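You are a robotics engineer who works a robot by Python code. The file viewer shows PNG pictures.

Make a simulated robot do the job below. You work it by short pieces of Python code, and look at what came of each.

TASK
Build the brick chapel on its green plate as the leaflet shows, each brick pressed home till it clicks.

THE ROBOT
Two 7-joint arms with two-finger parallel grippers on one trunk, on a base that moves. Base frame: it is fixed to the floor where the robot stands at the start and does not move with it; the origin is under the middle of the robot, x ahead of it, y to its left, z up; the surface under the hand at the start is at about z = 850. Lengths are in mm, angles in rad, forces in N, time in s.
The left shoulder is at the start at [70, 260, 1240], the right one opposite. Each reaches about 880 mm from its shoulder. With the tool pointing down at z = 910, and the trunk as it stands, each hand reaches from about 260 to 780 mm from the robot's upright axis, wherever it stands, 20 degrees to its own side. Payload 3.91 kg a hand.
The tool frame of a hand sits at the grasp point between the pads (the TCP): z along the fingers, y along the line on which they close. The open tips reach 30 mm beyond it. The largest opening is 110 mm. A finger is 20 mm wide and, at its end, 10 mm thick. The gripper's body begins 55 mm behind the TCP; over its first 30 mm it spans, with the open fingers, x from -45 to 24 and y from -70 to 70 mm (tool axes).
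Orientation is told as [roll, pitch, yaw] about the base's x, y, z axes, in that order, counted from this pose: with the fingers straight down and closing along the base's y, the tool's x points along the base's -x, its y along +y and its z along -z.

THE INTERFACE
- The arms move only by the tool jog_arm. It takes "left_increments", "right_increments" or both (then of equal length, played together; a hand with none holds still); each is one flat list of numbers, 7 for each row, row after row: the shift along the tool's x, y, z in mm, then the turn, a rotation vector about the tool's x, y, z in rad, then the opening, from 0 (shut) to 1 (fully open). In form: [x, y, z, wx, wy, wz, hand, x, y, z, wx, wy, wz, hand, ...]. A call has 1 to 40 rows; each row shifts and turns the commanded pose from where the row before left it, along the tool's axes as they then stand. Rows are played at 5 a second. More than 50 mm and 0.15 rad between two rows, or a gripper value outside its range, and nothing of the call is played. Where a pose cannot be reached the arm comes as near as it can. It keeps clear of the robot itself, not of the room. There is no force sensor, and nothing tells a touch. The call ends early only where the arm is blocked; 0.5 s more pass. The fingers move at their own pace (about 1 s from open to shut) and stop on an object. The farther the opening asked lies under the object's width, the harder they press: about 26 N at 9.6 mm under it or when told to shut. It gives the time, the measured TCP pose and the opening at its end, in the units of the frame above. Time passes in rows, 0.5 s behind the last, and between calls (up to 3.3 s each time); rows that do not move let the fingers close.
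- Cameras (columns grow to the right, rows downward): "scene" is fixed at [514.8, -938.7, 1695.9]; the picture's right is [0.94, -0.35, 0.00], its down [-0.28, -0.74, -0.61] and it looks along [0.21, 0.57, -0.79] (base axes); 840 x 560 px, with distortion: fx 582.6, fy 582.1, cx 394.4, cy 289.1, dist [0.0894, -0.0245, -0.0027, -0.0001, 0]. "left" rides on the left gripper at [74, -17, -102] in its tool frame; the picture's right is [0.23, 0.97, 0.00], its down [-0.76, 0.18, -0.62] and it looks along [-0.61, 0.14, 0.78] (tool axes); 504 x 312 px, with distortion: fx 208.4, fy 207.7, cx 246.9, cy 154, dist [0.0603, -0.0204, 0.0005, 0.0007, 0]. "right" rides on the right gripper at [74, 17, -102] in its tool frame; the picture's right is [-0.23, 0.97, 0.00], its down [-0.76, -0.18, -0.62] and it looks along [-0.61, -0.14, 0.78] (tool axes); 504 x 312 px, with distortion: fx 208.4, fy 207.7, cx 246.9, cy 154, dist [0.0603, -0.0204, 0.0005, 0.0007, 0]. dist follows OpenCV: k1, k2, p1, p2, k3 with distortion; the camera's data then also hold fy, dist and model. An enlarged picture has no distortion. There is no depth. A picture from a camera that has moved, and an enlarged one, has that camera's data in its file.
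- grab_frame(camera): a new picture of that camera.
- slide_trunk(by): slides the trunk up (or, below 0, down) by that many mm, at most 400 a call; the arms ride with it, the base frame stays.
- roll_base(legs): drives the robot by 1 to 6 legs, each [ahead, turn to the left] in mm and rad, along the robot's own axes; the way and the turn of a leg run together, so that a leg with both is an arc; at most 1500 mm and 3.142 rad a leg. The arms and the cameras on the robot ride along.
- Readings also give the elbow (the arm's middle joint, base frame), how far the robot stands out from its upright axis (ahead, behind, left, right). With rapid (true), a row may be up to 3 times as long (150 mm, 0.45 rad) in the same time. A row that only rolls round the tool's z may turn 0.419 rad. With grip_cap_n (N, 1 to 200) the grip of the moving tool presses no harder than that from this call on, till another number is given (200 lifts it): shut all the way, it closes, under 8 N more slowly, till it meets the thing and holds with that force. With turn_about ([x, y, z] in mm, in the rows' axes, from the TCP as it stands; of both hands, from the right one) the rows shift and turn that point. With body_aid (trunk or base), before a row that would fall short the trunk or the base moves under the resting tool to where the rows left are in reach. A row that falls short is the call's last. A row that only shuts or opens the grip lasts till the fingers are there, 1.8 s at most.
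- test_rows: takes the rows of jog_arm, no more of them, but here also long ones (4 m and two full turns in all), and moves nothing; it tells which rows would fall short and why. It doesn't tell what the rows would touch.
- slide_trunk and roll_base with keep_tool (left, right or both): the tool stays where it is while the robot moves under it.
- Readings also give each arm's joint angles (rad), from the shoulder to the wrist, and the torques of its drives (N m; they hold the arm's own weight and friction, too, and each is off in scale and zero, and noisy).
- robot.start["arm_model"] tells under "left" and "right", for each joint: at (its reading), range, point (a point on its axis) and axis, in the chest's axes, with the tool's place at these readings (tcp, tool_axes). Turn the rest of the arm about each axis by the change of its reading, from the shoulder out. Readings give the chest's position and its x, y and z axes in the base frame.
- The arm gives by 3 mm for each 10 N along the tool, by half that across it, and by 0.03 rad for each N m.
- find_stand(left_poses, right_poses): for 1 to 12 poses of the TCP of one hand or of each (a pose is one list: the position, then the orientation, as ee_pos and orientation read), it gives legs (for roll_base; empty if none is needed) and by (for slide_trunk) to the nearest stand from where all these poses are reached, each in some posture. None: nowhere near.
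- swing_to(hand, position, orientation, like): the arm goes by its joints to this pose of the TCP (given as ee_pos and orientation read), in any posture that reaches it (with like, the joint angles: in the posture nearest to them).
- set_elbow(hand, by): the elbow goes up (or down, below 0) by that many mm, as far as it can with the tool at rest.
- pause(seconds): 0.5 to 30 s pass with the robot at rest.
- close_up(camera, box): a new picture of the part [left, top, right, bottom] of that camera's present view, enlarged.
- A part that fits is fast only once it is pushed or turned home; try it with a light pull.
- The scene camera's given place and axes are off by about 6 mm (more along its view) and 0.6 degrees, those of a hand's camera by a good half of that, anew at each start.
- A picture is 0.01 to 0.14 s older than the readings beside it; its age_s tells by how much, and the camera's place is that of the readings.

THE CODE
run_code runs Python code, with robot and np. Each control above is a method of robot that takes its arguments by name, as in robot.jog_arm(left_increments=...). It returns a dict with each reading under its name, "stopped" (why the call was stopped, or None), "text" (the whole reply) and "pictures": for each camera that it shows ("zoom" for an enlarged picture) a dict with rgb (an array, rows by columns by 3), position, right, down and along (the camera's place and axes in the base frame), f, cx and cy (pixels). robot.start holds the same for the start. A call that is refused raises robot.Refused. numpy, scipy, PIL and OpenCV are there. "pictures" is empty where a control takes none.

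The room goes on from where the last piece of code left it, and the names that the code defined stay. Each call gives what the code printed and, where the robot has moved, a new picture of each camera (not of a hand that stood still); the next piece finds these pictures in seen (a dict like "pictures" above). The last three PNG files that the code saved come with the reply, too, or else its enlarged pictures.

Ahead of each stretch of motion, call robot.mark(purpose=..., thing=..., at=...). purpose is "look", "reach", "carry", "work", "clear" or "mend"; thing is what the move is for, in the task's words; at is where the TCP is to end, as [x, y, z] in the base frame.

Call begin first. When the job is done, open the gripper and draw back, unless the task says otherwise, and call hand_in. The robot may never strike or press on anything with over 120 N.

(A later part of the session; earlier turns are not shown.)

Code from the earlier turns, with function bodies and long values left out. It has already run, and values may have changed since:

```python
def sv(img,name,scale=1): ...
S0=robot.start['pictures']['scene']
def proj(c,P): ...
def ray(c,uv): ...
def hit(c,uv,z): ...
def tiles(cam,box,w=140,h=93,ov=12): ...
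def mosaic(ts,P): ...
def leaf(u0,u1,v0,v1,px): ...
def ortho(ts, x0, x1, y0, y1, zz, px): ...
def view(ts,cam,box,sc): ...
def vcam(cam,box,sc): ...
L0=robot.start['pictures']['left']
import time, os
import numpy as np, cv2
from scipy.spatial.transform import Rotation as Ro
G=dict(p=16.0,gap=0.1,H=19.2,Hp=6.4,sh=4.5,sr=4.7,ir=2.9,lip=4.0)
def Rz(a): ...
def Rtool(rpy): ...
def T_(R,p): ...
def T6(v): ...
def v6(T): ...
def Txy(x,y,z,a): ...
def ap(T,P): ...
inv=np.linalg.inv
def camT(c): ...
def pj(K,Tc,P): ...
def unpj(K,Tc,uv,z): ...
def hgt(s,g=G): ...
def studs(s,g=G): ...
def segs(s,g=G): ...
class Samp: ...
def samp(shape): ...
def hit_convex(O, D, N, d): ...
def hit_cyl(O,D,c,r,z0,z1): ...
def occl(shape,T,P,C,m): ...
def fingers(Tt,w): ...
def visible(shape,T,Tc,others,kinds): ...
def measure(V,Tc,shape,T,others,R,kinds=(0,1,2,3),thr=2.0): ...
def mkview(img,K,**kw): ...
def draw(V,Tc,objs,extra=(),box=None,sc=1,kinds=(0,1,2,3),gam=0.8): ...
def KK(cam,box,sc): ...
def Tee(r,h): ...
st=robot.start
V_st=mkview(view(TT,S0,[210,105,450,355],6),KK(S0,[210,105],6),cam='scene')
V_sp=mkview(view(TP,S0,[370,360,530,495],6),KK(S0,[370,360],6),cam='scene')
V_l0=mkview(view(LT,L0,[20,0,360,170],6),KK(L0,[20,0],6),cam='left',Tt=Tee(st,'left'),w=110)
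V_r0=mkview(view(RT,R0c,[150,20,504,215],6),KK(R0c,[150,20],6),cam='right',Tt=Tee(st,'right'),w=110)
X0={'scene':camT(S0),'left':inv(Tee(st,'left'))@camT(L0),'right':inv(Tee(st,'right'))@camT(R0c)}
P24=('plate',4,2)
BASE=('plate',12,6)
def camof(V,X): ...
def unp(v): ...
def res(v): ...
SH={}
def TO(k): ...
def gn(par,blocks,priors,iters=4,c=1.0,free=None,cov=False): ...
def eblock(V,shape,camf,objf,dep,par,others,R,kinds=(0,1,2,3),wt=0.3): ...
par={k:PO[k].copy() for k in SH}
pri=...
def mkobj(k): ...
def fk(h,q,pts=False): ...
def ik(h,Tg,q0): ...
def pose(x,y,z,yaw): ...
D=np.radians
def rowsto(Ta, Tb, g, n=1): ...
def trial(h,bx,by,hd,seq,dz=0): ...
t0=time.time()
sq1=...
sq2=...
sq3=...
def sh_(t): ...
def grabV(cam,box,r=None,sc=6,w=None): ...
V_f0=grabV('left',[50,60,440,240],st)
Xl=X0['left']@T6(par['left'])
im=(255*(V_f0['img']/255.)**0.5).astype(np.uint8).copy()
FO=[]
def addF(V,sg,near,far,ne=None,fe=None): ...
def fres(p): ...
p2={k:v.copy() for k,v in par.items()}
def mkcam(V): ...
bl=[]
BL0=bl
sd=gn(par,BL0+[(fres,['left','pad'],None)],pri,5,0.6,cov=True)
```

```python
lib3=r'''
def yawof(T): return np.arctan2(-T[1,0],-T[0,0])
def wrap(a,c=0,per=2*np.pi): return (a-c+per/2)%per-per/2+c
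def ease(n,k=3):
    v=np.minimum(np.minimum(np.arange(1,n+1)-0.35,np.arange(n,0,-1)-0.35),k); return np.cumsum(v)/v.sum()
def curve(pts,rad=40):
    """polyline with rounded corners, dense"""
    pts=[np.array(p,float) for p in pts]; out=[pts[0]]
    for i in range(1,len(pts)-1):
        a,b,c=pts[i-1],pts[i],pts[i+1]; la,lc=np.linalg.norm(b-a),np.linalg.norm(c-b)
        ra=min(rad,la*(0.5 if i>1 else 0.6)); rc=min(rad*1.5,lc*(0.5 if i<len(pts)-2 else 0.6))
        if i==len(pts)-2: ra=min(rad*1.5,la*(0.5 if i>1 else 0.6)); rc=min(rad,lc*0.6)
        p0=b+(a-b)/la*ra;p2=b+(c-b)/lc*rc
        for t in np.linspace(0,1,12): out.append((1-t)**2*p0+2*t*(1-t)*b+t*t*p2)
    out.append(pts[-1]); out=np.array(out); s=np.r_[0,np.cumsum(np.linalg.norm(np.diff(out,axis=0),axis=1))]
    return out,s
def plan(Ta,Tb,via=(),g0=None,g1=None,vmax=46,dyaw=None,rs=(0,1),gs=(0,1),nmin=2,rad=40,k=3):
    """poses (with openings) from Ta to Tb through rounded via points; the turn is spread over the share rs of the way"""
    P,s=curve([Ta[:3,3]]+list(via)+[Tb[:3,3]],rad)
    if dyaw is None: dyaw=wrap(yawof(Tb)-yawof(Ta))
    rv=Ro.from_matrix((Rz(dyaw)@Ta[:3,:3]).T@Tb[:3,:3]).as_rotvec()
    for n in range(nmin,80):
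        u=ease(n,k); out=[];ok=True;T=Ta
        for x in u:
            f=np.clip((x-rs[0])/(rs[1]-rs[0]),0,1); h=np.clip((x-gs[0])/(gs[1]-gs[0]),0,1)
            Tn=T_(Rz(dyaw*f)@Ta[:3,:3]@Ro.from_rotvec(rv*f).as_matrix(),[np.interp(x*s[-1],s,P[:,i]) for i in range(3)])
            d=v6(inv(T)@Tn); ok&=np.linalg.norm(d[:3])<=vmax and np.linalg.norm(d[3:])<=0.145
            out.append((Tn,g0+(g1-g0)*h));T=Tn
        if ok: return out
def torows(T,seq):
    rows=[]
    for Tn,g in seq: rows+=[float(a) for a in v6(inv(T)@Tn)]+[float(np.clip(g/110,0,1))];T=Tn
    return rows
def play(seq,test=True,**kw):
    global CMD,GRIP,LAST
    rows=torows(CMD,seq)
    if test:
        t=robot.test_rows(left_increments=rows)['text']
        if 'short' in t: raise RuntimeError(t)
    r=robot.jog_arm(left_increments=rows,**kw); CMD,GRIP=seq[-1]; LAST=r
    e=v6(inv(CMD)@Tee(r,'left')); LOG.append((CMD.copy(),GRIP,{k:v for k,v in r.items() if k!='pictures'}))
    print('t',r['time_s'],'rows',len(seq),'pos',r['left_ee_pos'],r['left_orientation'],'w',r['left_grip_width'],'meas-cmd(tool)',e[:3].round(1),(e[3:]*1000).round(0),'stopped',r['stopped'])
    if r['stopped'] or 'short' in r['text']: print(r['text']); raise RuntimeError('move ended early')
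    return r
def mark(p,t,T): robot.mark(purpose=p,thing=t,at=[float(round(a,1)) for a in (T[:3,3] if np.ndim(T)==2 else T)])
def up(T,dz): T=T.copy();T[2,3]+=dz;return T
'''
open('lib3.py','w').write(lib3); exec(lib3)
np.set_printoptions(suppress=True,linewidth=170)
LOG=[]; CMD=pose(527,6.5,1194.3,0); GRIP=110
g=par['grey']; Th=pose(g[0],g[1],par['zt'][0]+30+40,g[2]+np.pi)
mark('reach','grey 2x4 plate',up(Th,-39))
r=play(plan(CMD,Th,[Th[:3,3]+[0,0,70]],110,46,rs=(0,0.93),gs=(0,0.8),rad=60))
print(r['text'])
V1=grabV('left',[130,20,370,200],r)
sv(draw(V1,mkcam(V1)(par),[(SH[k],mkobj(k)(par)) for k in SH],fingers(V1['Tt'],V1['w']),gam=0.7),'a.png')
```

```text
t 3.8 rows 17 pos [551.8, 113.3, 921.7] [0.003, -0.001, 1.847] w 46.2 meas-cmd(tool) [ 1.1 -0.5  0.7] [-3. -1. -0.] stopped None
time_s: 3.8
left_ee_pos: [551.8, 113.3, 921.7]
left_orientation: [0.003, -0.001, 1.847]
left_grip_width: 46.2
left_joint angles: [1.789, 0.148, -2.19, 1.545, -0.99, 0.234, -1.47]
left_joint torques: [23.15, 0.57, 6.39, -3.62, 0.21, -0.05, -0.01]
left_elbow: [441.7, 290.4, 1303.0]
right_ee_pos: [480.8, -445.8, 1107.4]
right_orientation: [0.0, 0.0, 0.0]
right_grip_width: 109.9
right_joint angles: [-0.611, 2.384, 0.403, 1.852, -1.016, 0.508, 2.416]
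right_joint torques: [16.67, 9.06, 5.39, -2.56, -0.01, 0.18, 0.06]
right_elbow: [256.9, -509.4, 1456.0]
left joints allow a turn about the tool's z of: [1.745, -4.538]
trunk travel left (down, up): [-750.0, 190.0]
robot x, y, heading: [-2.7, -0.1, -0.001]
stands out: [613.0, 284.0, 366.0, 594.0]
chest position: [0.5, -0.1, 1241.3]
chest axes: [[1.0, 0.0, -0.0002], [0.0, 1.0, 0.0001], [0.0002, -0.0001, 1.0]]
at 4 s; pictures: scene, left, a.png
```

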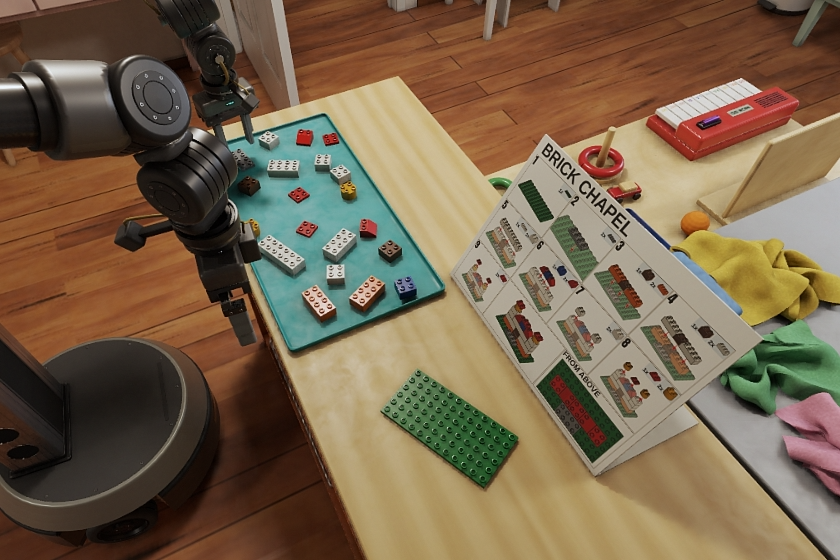

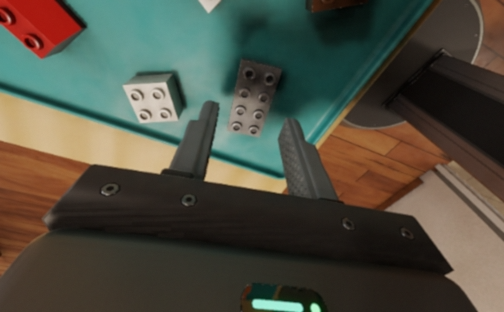

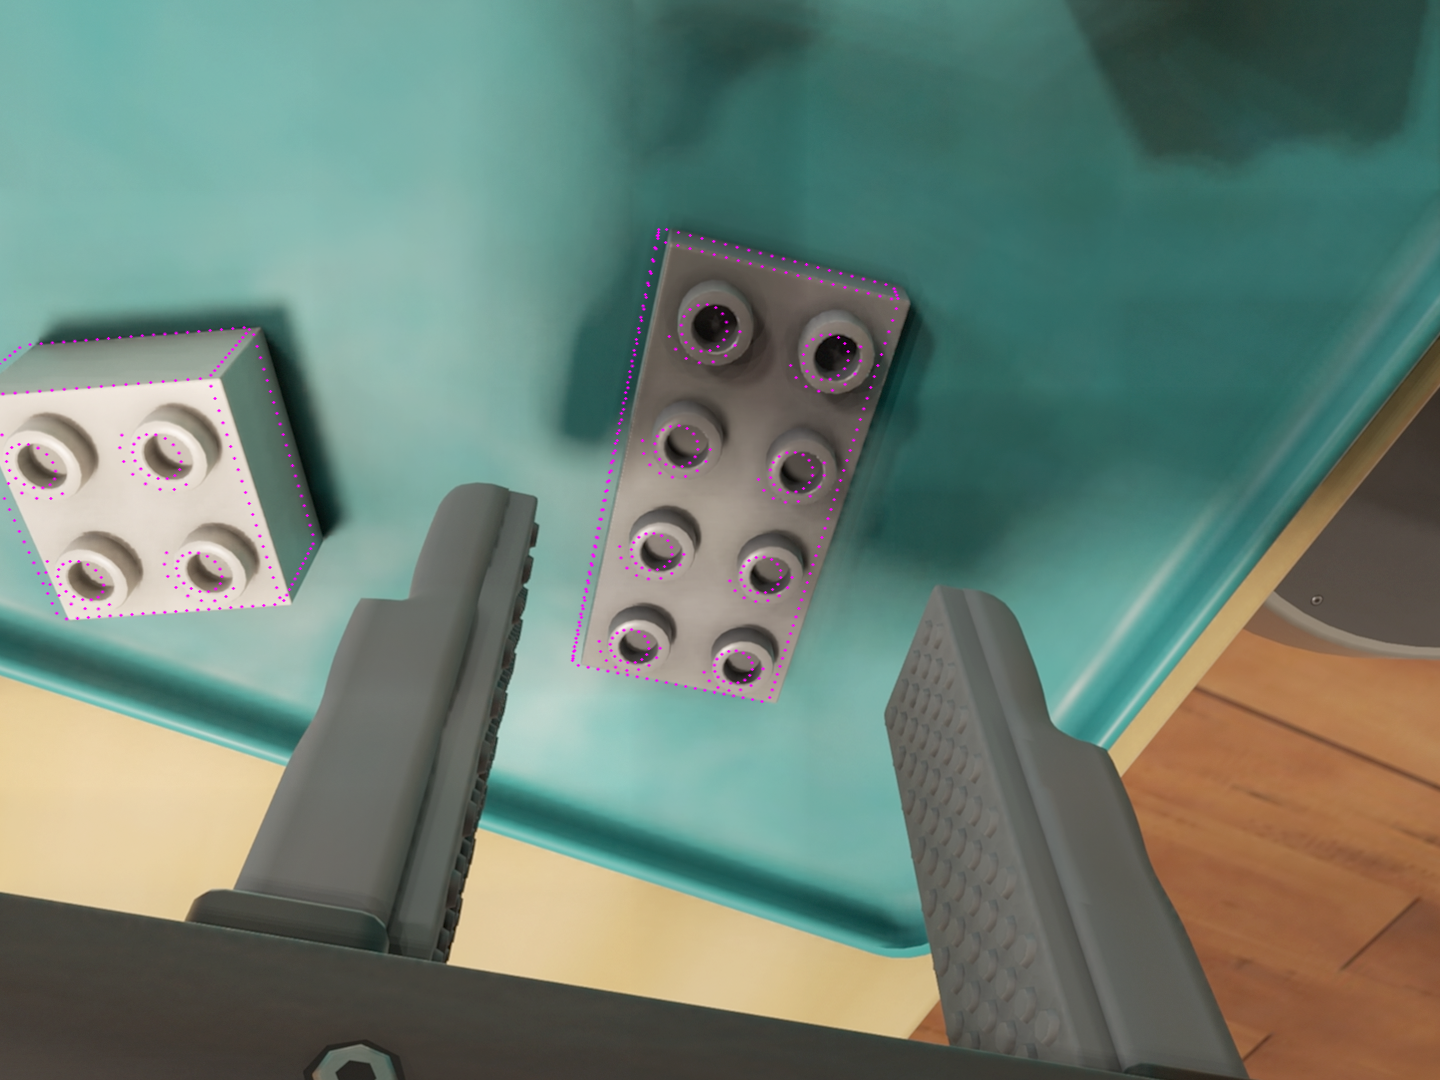

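```python
addF(V1,-1,(538,496),None)
addF(V1,1,(935,585),(884,715),None,(947,1040))
V1w=grabV('left',[3,3,370,200],LAST)
TRAY=[k for k in SH if k!='base']
def near_objs(V,keys,Tc):
    out=[]
    H,W=V['img'].shape[:2]
    for k in keys:
        p=mkobj(k)(par)[:3,3]; q=ap(inv(Tc),p)
        if q[2]<30: continue
        u=pj(V['K'],Tc,p)
        if -250<u[0]<W+250 and -250<u[1]<H+250: out.append(k)
    return out
def vblocks(V,keys,R,dep,kinds=(0,1,2,3),extra=()):
    ks=near_objs(V,keys,mkcam(V)(par)); ex=(fingers(V['Tt']@(T6(par[V['e']]) if 'e' in V else np.eye(4)),V['w']) if V['cam']!='scene' else [])+list(extra); bl=[]
    for k in ks:
        oth=[(SH[j],mkobj(j)(par)) for j in ks if j!=k]+ex
        b=eblock(V,SH[k],mkcam(V),mkobj(k),list(dep)+[k,'zb' if k=='base' else 'zt'],par,oth,R,kinds)
        if len(b[2])>10: bl.append(b)
    return bl
NV=[0]
def locate(V,keys,Rs=(16,10,6,3,2.5)):
    NV[0]+=1; e=V['e']='e%d'%NV[0]; par[e]=np.zeros(6); pri[e]=(0,[0.6]*3+[0.002]*3)
    for R in Rs:
        bl=vblocks(V,keys,R,['left',e],(0,1) if R>6 else (0,1,2,3))
        gn(par,bl,{e:(0,[2]*3+[0.004]*3)},3,R/3.5,free=[e])
    r=np.concatenate([b[0](par) for b in bl]); print('view',e,par[e][:3].round(2),(par[e][3:]*1000).round(1),'n',len(r),'med',np.median(abs(r)).round(2))
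    return bl
b1=locate(V1w,TRAY)
sd=gn(par,BL0+b1+[(fres,['left','pad'],None)],pri,5,0.6,cov=True)
b1=vblocks(V1w,TRAY,2.5,['left',V1w['e']])
sd=gn(par,BL0+b1+[(fres,['left','pad'],None)],pri,5,0.6,cov=True)
for k in ('scene','left','zt','zb','pad','grey','base','e_l0',V1w['e']): print(k,par[k].round(4),sd[k].round(4))
print(fres(par).round(1)); print((X0['left']@T6(par['left'])).round(3))
Tt=V1w['Tt']@T6(par[V1w['e']]); print('grey in tool',(inv(Tt)@mkobj('grey')(par)).round(4))
print('true-cmd',v6(inv(CMD)@Tt).round(4))
sv(draw(V1w,mkcam(V1w)(par),[(SH[k],mkobj(k)(par)) for k in SH],fingers(V1['Tt'],V1['w']),gam=0.7,sc=0.8),'a.png')
```

```text
view e1 [-0.14 -1.41  0.06] [-0.4 -1.3 -1.1] n 797 med 0.45
scene [ 3.9718  2.6434  1.3914  0.0004 -0.0089  0.0059] [1.4186 0.746  0.6854 0.0004 0.0009 0.0011]
left [-1.101  -0.5215 -0.9177 -0.0035  0.0046 -0.0048] [0.2048 0.2006 0.4051 0.0012 0.0013 0.0009]
zt [853.4309] [0.5631]
zb [847.9785] [0.5924]
pad [9.6265 0.6678] [0.0632 0.1235]
grey [550.2541 113.4818  -1.2951] [0.4478 0.4451 0.002 ]
base [ 721.9739 -607.4249   -1.0304] [1.0137 0.5531 0.0015]
e_l0 [-0.0063 -0.3638 -0.062   0.0002 -0.0001  0.0004] [0.4552 0.433  0.4309 0.001  0.0012 0.0011]
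e1 [-0.3732 -0.3126  0.0549 -0.0003 -0.0001 -0.0009] [0.4412 0.4559 0.4289 0.0013 0.0015 0.0012]
[ 0.3 -0.2 -0.9 -0.2  0.7  0.3 -0.1 -0.1 -0.4  0.7  0.5  0.1  0.5  1.2  0.  -1.  -0.6 -1.   0.5]
[[   0.231   -0.759   -0.609   73.826]
 [   0.973    0.181    0.144  -20.018]
 [   0.      -0.625    0.78  -102.413]
 [   0.       0.       0.       1.   ]]
grey in tool [[ 1.      0.0014 -0.0011 -0.1502]
 [ 0.0015 -1.      0.0033  1.528 ]
 [-0.0011 -0.0033 -1.     68.2192]
 [ 0.      0.      0.      1.    ]]
true-cmd [ 0.696  -0.8551  0.7213 -0.0033 -0.0011 -0.0013]
at 4 s; pictures: a.png
```

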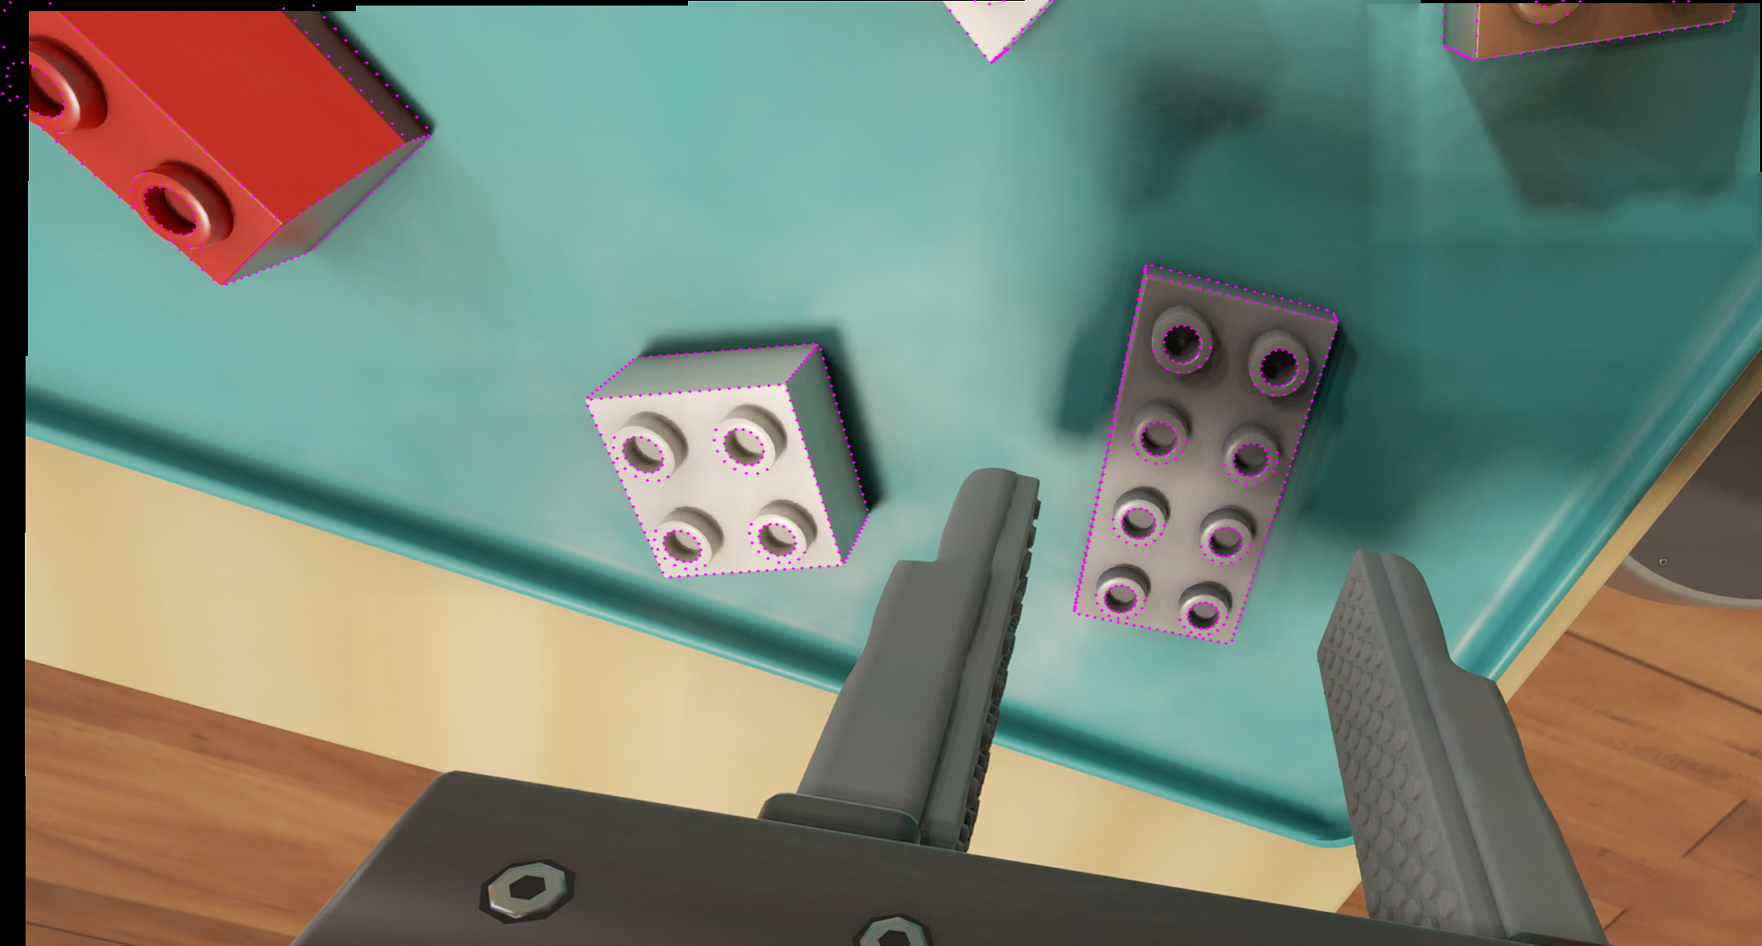

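```python
def Ttrue(V): return V['Tt']@T6(par[V['e']])
def cmdfor(Tgoal,Tt): return Tgoal@inv(Tt)@CMD
g=par['grey']; Tg=pose(g[0],g[1],par['zt'][0]+31.7,g[2]+np.pi)
r=play(plan(CMD,cmdfor(Tg,Ttrue(V1w)),[],46,42,vmax=16,k=2))
V2=grabV('left',[60,3,370,200],r)
b2=locate(V2,TRAY)
Tt=Ttrue(V2); print('grey in tool',(inv(Tt)@mkobj('grey')(par)).round(4)); print('true-cmd',v6(inv(CMD)@Tt).round(4))
sv(draw(V2,mkcam(V2)(par),[(SH[k],mkobj(k)(par)) for k in SH],fingers(Tt,V2['w']),gam=0.6,sc=0.9),'a.png')
```

```text
t 5.1 rows 4 pos [550.2, 112.6, 886.3] [0.002, -0.001, 1.845] w 41.7 meas-cmd(tool) [ 1.5 -0.6 -0.4] [-5. -2.  0.] stopped None
view e2 [0.22 0.74 1.42] [ 1.4  2.4 -1.8] n 651 med 0.44
grey in tool [[ 1.      0.0004  0.0014 -1.0987]
 [ 0.0004 -1.      0.0006 -1.0568]
 [ 0.0014 -0.0006 -1.     31.4454]
 [ 0.      0.      0.      1.    ]]
true-cmd [ 1.7514  0.1822  0.9716 -0.0038  0.0003 -0.0016]
at 5 s; pictures: scene, left, a.png
```

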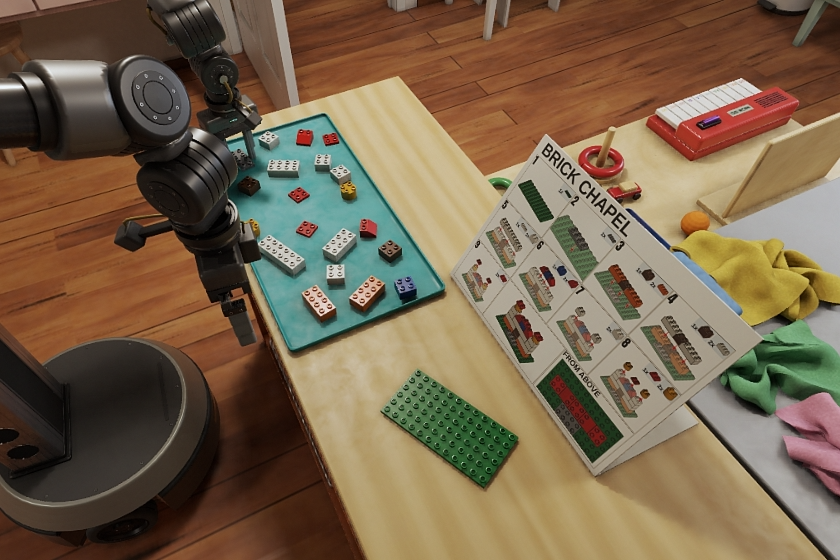

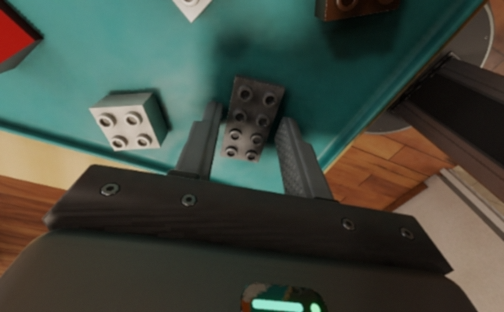

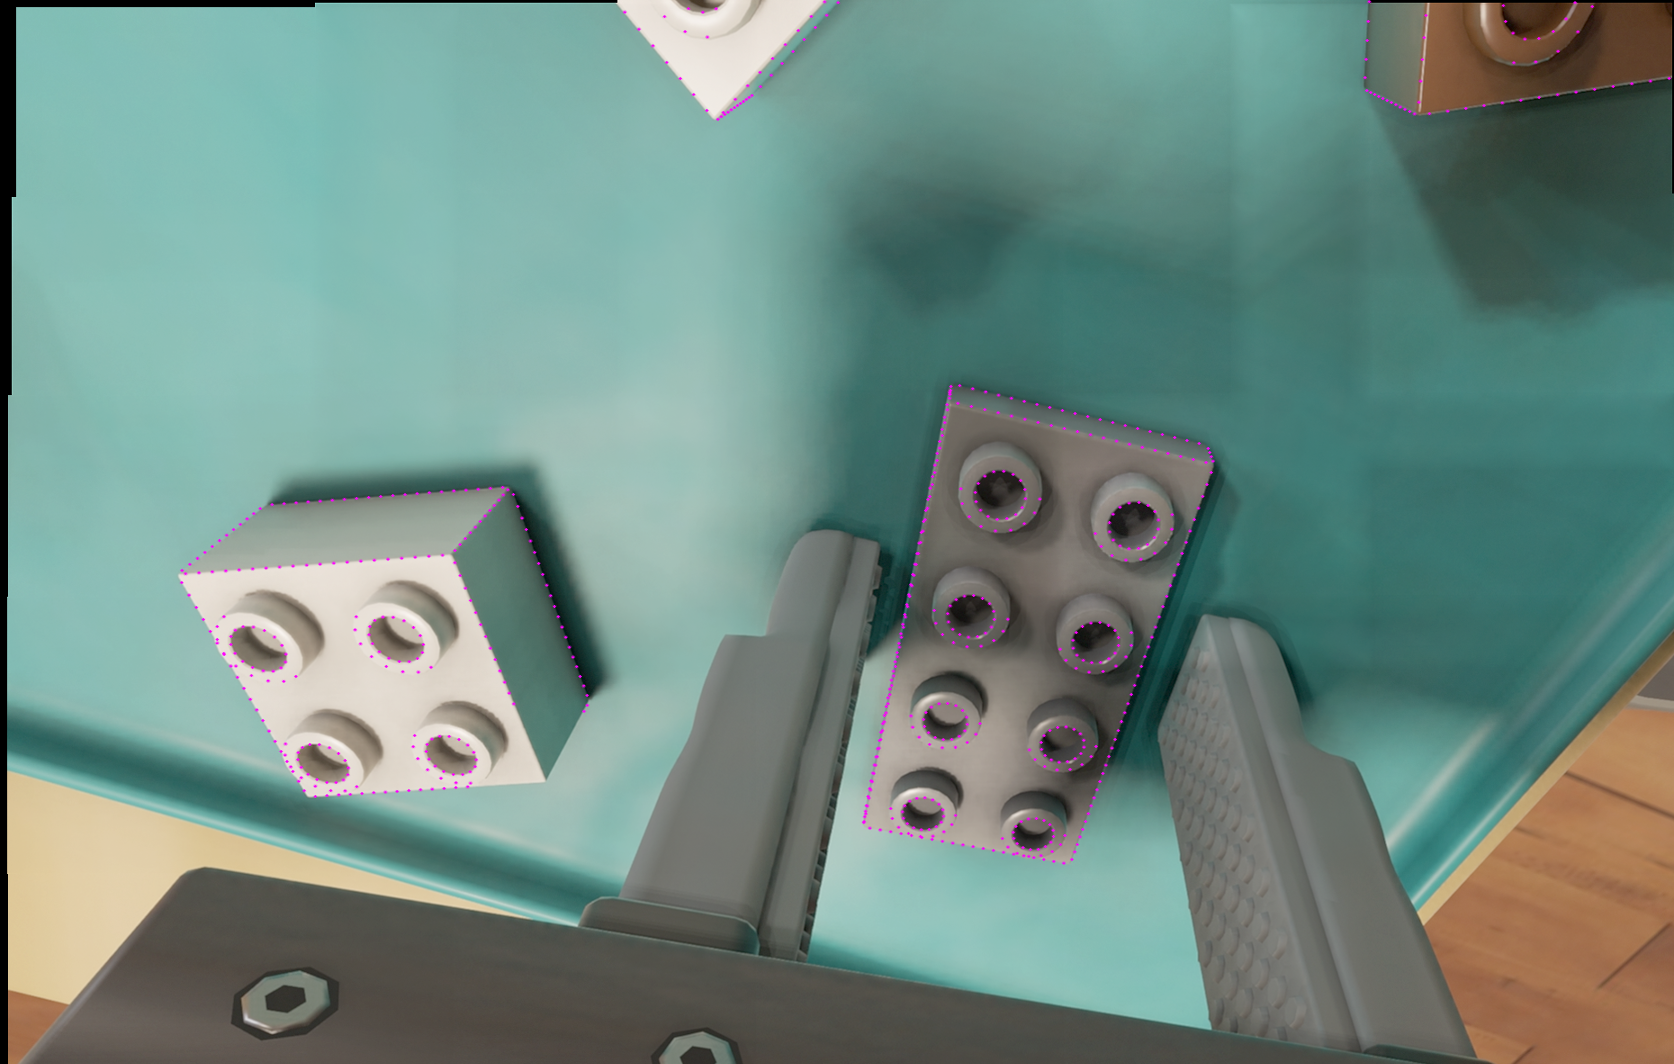

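```python
b2=vblocks(V2,TRAY,2.5,['left',V2['e']])
BLH=b1+b2
sd=gn(par,BL0+BLH+[(fres,['left','pad'],None)],pri,4,0.6,cov=True)
print(par['left'].round(4),par['zt'],par['zb'])
r=play([(CMD,0)],grip_cap_n=15)
mark('carry','grey 2x4 plate',[695,-624,900])
Tl=pose(540,22,945,D(135))
r=play(plan(CMD,Tl,[CMD[:3,3]+[0,0,50]],0,0,rs=(0.2,1),vmax=35))
V3=grabV('left',[170,40,330,190],r)
def Xl(p=None): return X0['left']@T6((p or par)['left'])
FLIP=T_(np.diag([1.,-1,-1]),[0,0,0])
def inhand(V,shape,T0,Rs=(14,8,5,3,2.5),sig=(2,1,1,.01,.02,.01),others=()):
    p={'h':np.zeros(6)}; Xc=Xl(); objf=lambda p:T0@T6(p['h']); ex=fingers(np.eye(4),V['w'])+list(others)
    for R in Rs:
        b=eblock(V,shape,lambda p:Xc,objf,['h'],p,ex,R,(0,1,2) if R>6 else (0,1,2,3))
        sd=gn(p,[b],{'h':(0,sig)},3,R/3.5,cov=True)
    T=objf(p); r=b[0](p); v=v6(T@inv(FLIP)); print('in hand',v[:3].round(2),(v[3:]*1000).round(1),'n',len(r),'med',np.median(abs(r)).round(2),'sd',sd['h'][:3].round(2),(sd['h'][3:]*1000).round(1))
    return T
TH=inhand(V3,P24,T6(np.r_[-1,0,31.5,0,0,0])@FLIP)
sv(draw(V3,Xl(),[(P24,TH)],fingers(np.eye(4),V3['w']),gam=0.6,sc=1.3),'a.png')
```

```text
[-1.0622 -0.4574 -0.8944 -0.0031  0.0044 -0.0048] [853.94028848] [848.49072629]
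t 6.3 rows 1 pos [550.5, 112.8, 885.9] [-0.003, 0.006, 1.845] w 30.9 meas-cmd(tool) [ 1.4 -0.9 -0. ] [-0.  5.  0.] stopped None
t 8.2 rows 8 pos [541.3, 20.4, 945.3] [0.0, -0.003, 2.353] w 30.9 meas-cmd(tool) [ 2.1  0.2 -0.3] [ 0. -3.  3.] stopped None
in hand [-1.41 -0.15 30.52] [-0.5  3.3  3.6] n 300 med 0.54 sd [0.12 0.06 0.2 ] [5.2 3.2 1.5]
at 8 s; pictures: scene, left, a.png
```

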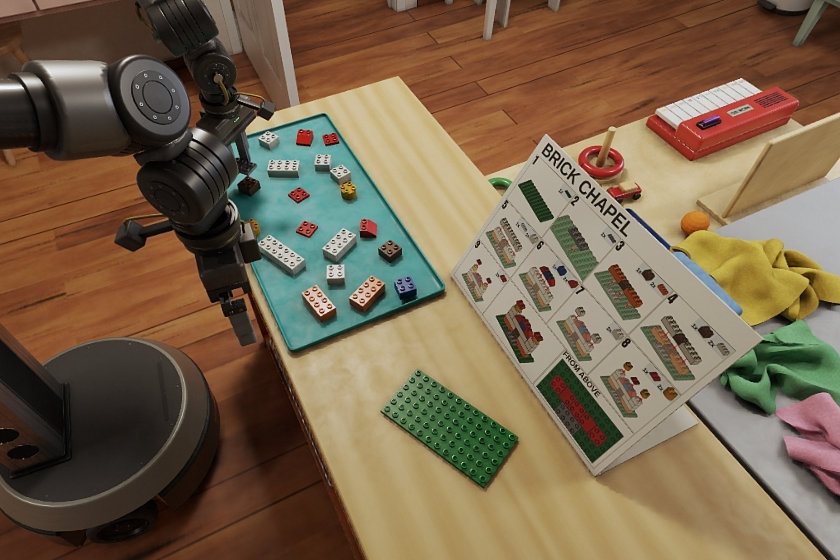

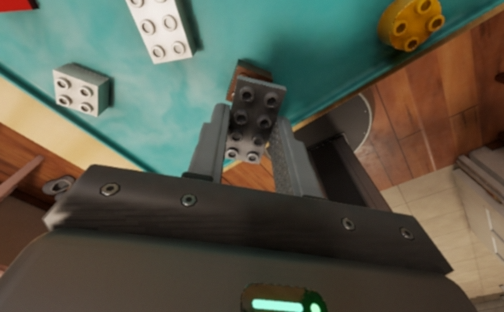

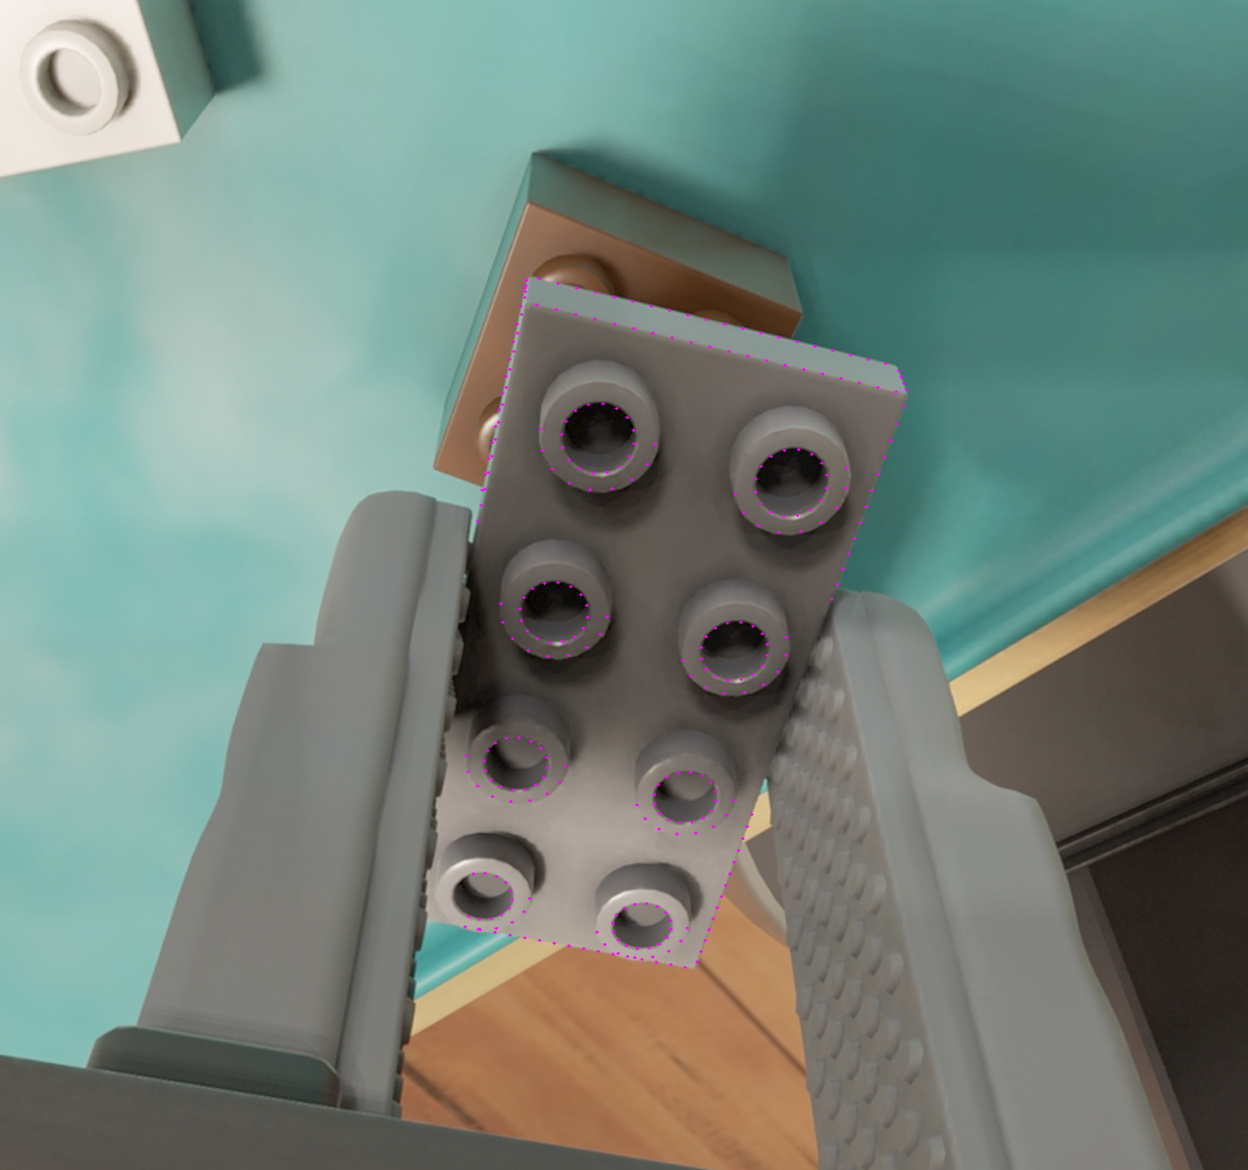

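```python
mark('carry','grey 2x4 plate',[695,-624,1005])
r=robot.slide_trunk(by=60); print(r['left_ee_pos'],r['chest position'],r['stopped'])
a=np.arctan2(-515,165); d=np.hypot(165,515)
r=robot.roll_base(legs=[[0,float(a)],[float(d),0],[0,float(D(-14)-a)]]); print(r['text']); LAST=r
```

```text
[541.4, 21.6, 1006.1] [0.9, -0.6, 1300.0] None
time_s: 18.6
left_ee_pos: [700.7, -626.4, 1005.7]
left_orientation: [-0.001, -0.001, 2.12]
left_grip_width: 30.9
left_joint angles: [1.77, -0.028, -2.046, 1.426, -1.121, 0.262, -0.885]
left_joint torques: [22.29, 1.42, 6.08, -3.09, 0.07, -0.07, 0.11]
left_elbow: [651.3, -410.4, 1358.6]
right_ee_pos: [529.5, -1067.7, 1166.1]
right_orientation: [0.0, -0.001, -0.24]
right_grip_width: 109.9
right_joint angles: [-0.609, 2.384, 0.407, 1.854, -1.019, 0.51, 2.416]
right_joint torques: [17.38, 8.31, 5.5, -2.54, 0.06, 0.2, 0.03]
right_elbow: [297.6, -1074.3, 1514.4]
trunk travel left (down, up): [-810.0, 130.0]
robot x, y, heading: [170.3, -520.8, -0.242]
stands out: [631.0, 284.0, 324.0, 595.0]
chest position: [169.3, -521.2, 1299.8]
chest axes: [[0.9714, -0.2374, 0.0], [0.2374, 0.9714, 0.0007], [-0.0001, -0.0007, 1.0]]
at 19 s; pictures: scene, right, left
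```

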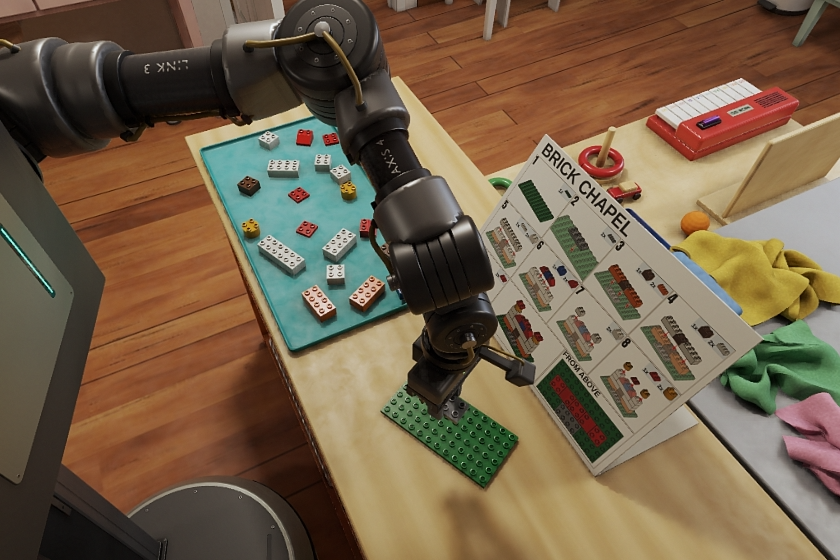

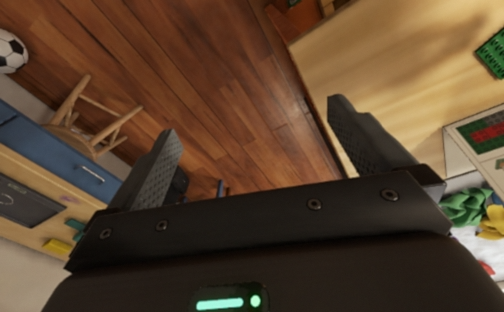

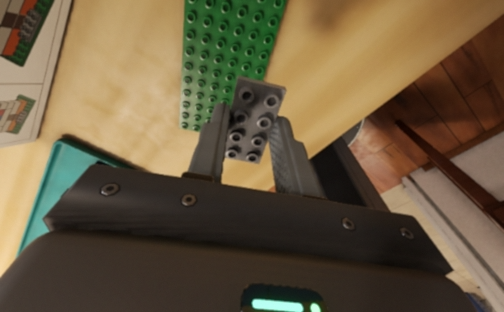

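```python
CMD=Txy(169.8,-521,60,-0.2397)@CMD
print(CMD[:3,3],yawof(CMD),v6(inv(CMD)@Tee(LAST,'left')))
V4=grabV('left',[165,3,330,190],LAST)
TH=inhand(V4,P24,TH,Rs=(4,3,2.5))
def locate(V,keys,Rs=(16,10,6,3,2.5),extra=lambda T:[]):
    NV[0]+=1; e=V['e']='e%d'%NV[0]; par[e]=np.zeros(6); pri[e]=(0,[0.6]*3+[0.002]*3)
    for R in Rs:
        bl=vblocks(V,keys,R,['left',e],(0,1) if R>6 else (0,1,2,3),extra(Ttrue(V)))
        gn(par,bl,{e:(0,[2]*3+[0.004]*3)},3,R/3.5,free=[e])
    r=np.concatenate([b[0](par) for b in bl]); print('view',e,par[e][:3].round(2),(par[e][3:]*1000).round(1),'n',len(r),'med',np.median(abs(r)).round(2))
    return bl
b4=locate(V4,['base'],extra=lambda T:[(P24,T@TH)])
BLH+=b4
sd=gn(par,BL0+BLH+[(fres,['left','pad'],None)],pri,4,0.6,cov=True)
for k in ('scene','left','zt','zb','base',V4['e']): print(k,par[k].round(4),sd[k].round(4))
Tt=Ttrue(V4)
sv(draw(V4,mkcam(V4)(par),[(BASE,mkobj('base')(par)),(P24,Tt@TH)],fingers(Tt,V4['w']),gam=0.7,sc=1.3),'a.png')
```

```text
[ 699.58403736 -627.83105242 1005.        ] 2.116494490192345 [-0.6440124  -1.69662362 -0.7         0.00099825 -0.00100175 -0.00350501]
in hand [-1.24 -0.2  30.3 ] [-1.9  5.2  1.9] n 302 med 0.64 sd [0.12 0.06 0.2 ] [5.3 3.3 1.4]
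view e3 [-0.18  1.02  0.75] [ 2.3 -1.1  0.3] n 1140 med 0.42
scene [ 4.2901  1.7549  1.126   0.0003 -0.009   0.0058] [0.8529 0.5641 0.5279 0.0003 0.0006 0.0007]
left [-1.0749 -0.5054 -0.8499 -0.0034  0.0045 -0.0052] [0.1652 0.1754 0.3893 0.001  0.001  0.0008]
zt [854.0725] [0.4636]
zb [848.6791] [0.4817]
base [ 722.3748 -607.1552   -1.0302] [0.5302 0.3789 0.0009]
e3 [-0.0363  0.2096  0.4117  0.0006 -0.0006 -0.0001] [0.3821 0.5079 0.3477 0.0017 0.0015 0.001 ]
at 19 s; pictures: a.png
```

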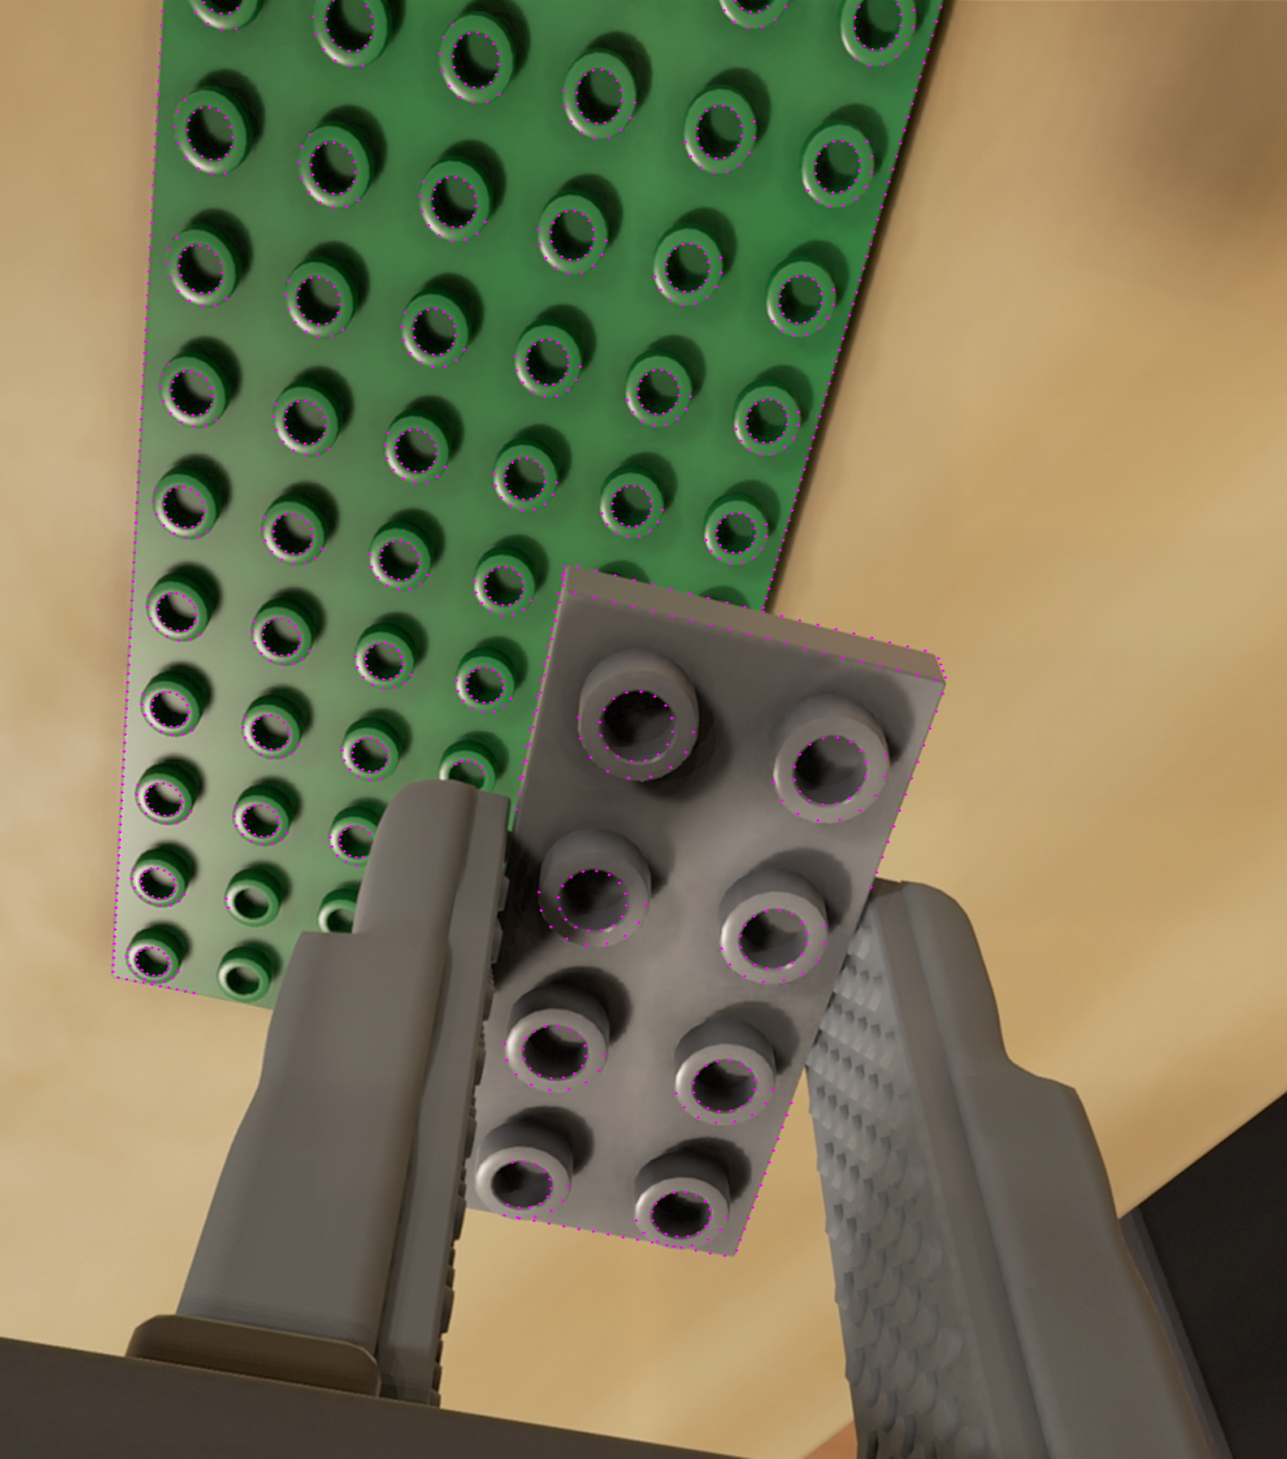

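```python
def TB(): return mkobj('base')(par)
Tloc=Txy(0,-32,G['Hp'],0)
goal=TB()@up(Tloc,4.5+4)@inv(TH)
r=play(plan(CMD,cmdfor(goal,Ttrue(V4)),[],0,0,vmax=30))
V5=grabV('left',[110,3,340,190],r)
TH=inhand(V5,P24,TH,Rs=(4,3,2.5))
b5=locate(V5,['base'],extra=lambda T:[(P24,T@TH)])
Tt=Ttrue(V5); v=v6(inv(TB()@Tloc)@Tt@TH); print('brick - seat',v[:3].round(2),(v[3:]*1000).round(1)); print('true-cmd',v6(inv(CMD)@Tt).round(4))
sv(draw(V5,mkcam(V5)(par),[(BASE,TB()),(P24,Tt@TH)],fingers(Tt,V5['w']),gam=0.7,sc=1.2),'a.png')
```

```text
t 20.9 rows 6 pos [694.8, -624.5, 893.8] [-0.001, -0.002, 2.111] w 30.9 meas-cmd(tool) [-1.4 -1.2 -0.6] [ 1.  2. -1.] stopped None
in hand [-1.3  -0.16 30.36] [-3.6  3.3  1.6] n 302 med 0.5 sd [0.11 0.06 0.19] [5.2 3.2 1.4]
view e4 [ 0.2  -0.32  0.25] [ 1.7 -3.3  0.8] n 786 med 0.86
brick - seat [-0.58 -0.    8.48] [-0.9  2.1 -2.8]
true-cmd [-1.1944 -1.489  -0.321   0.0024 -0.0017 -0.0005]
at 21 s; pictures: scene, left, a.png
```

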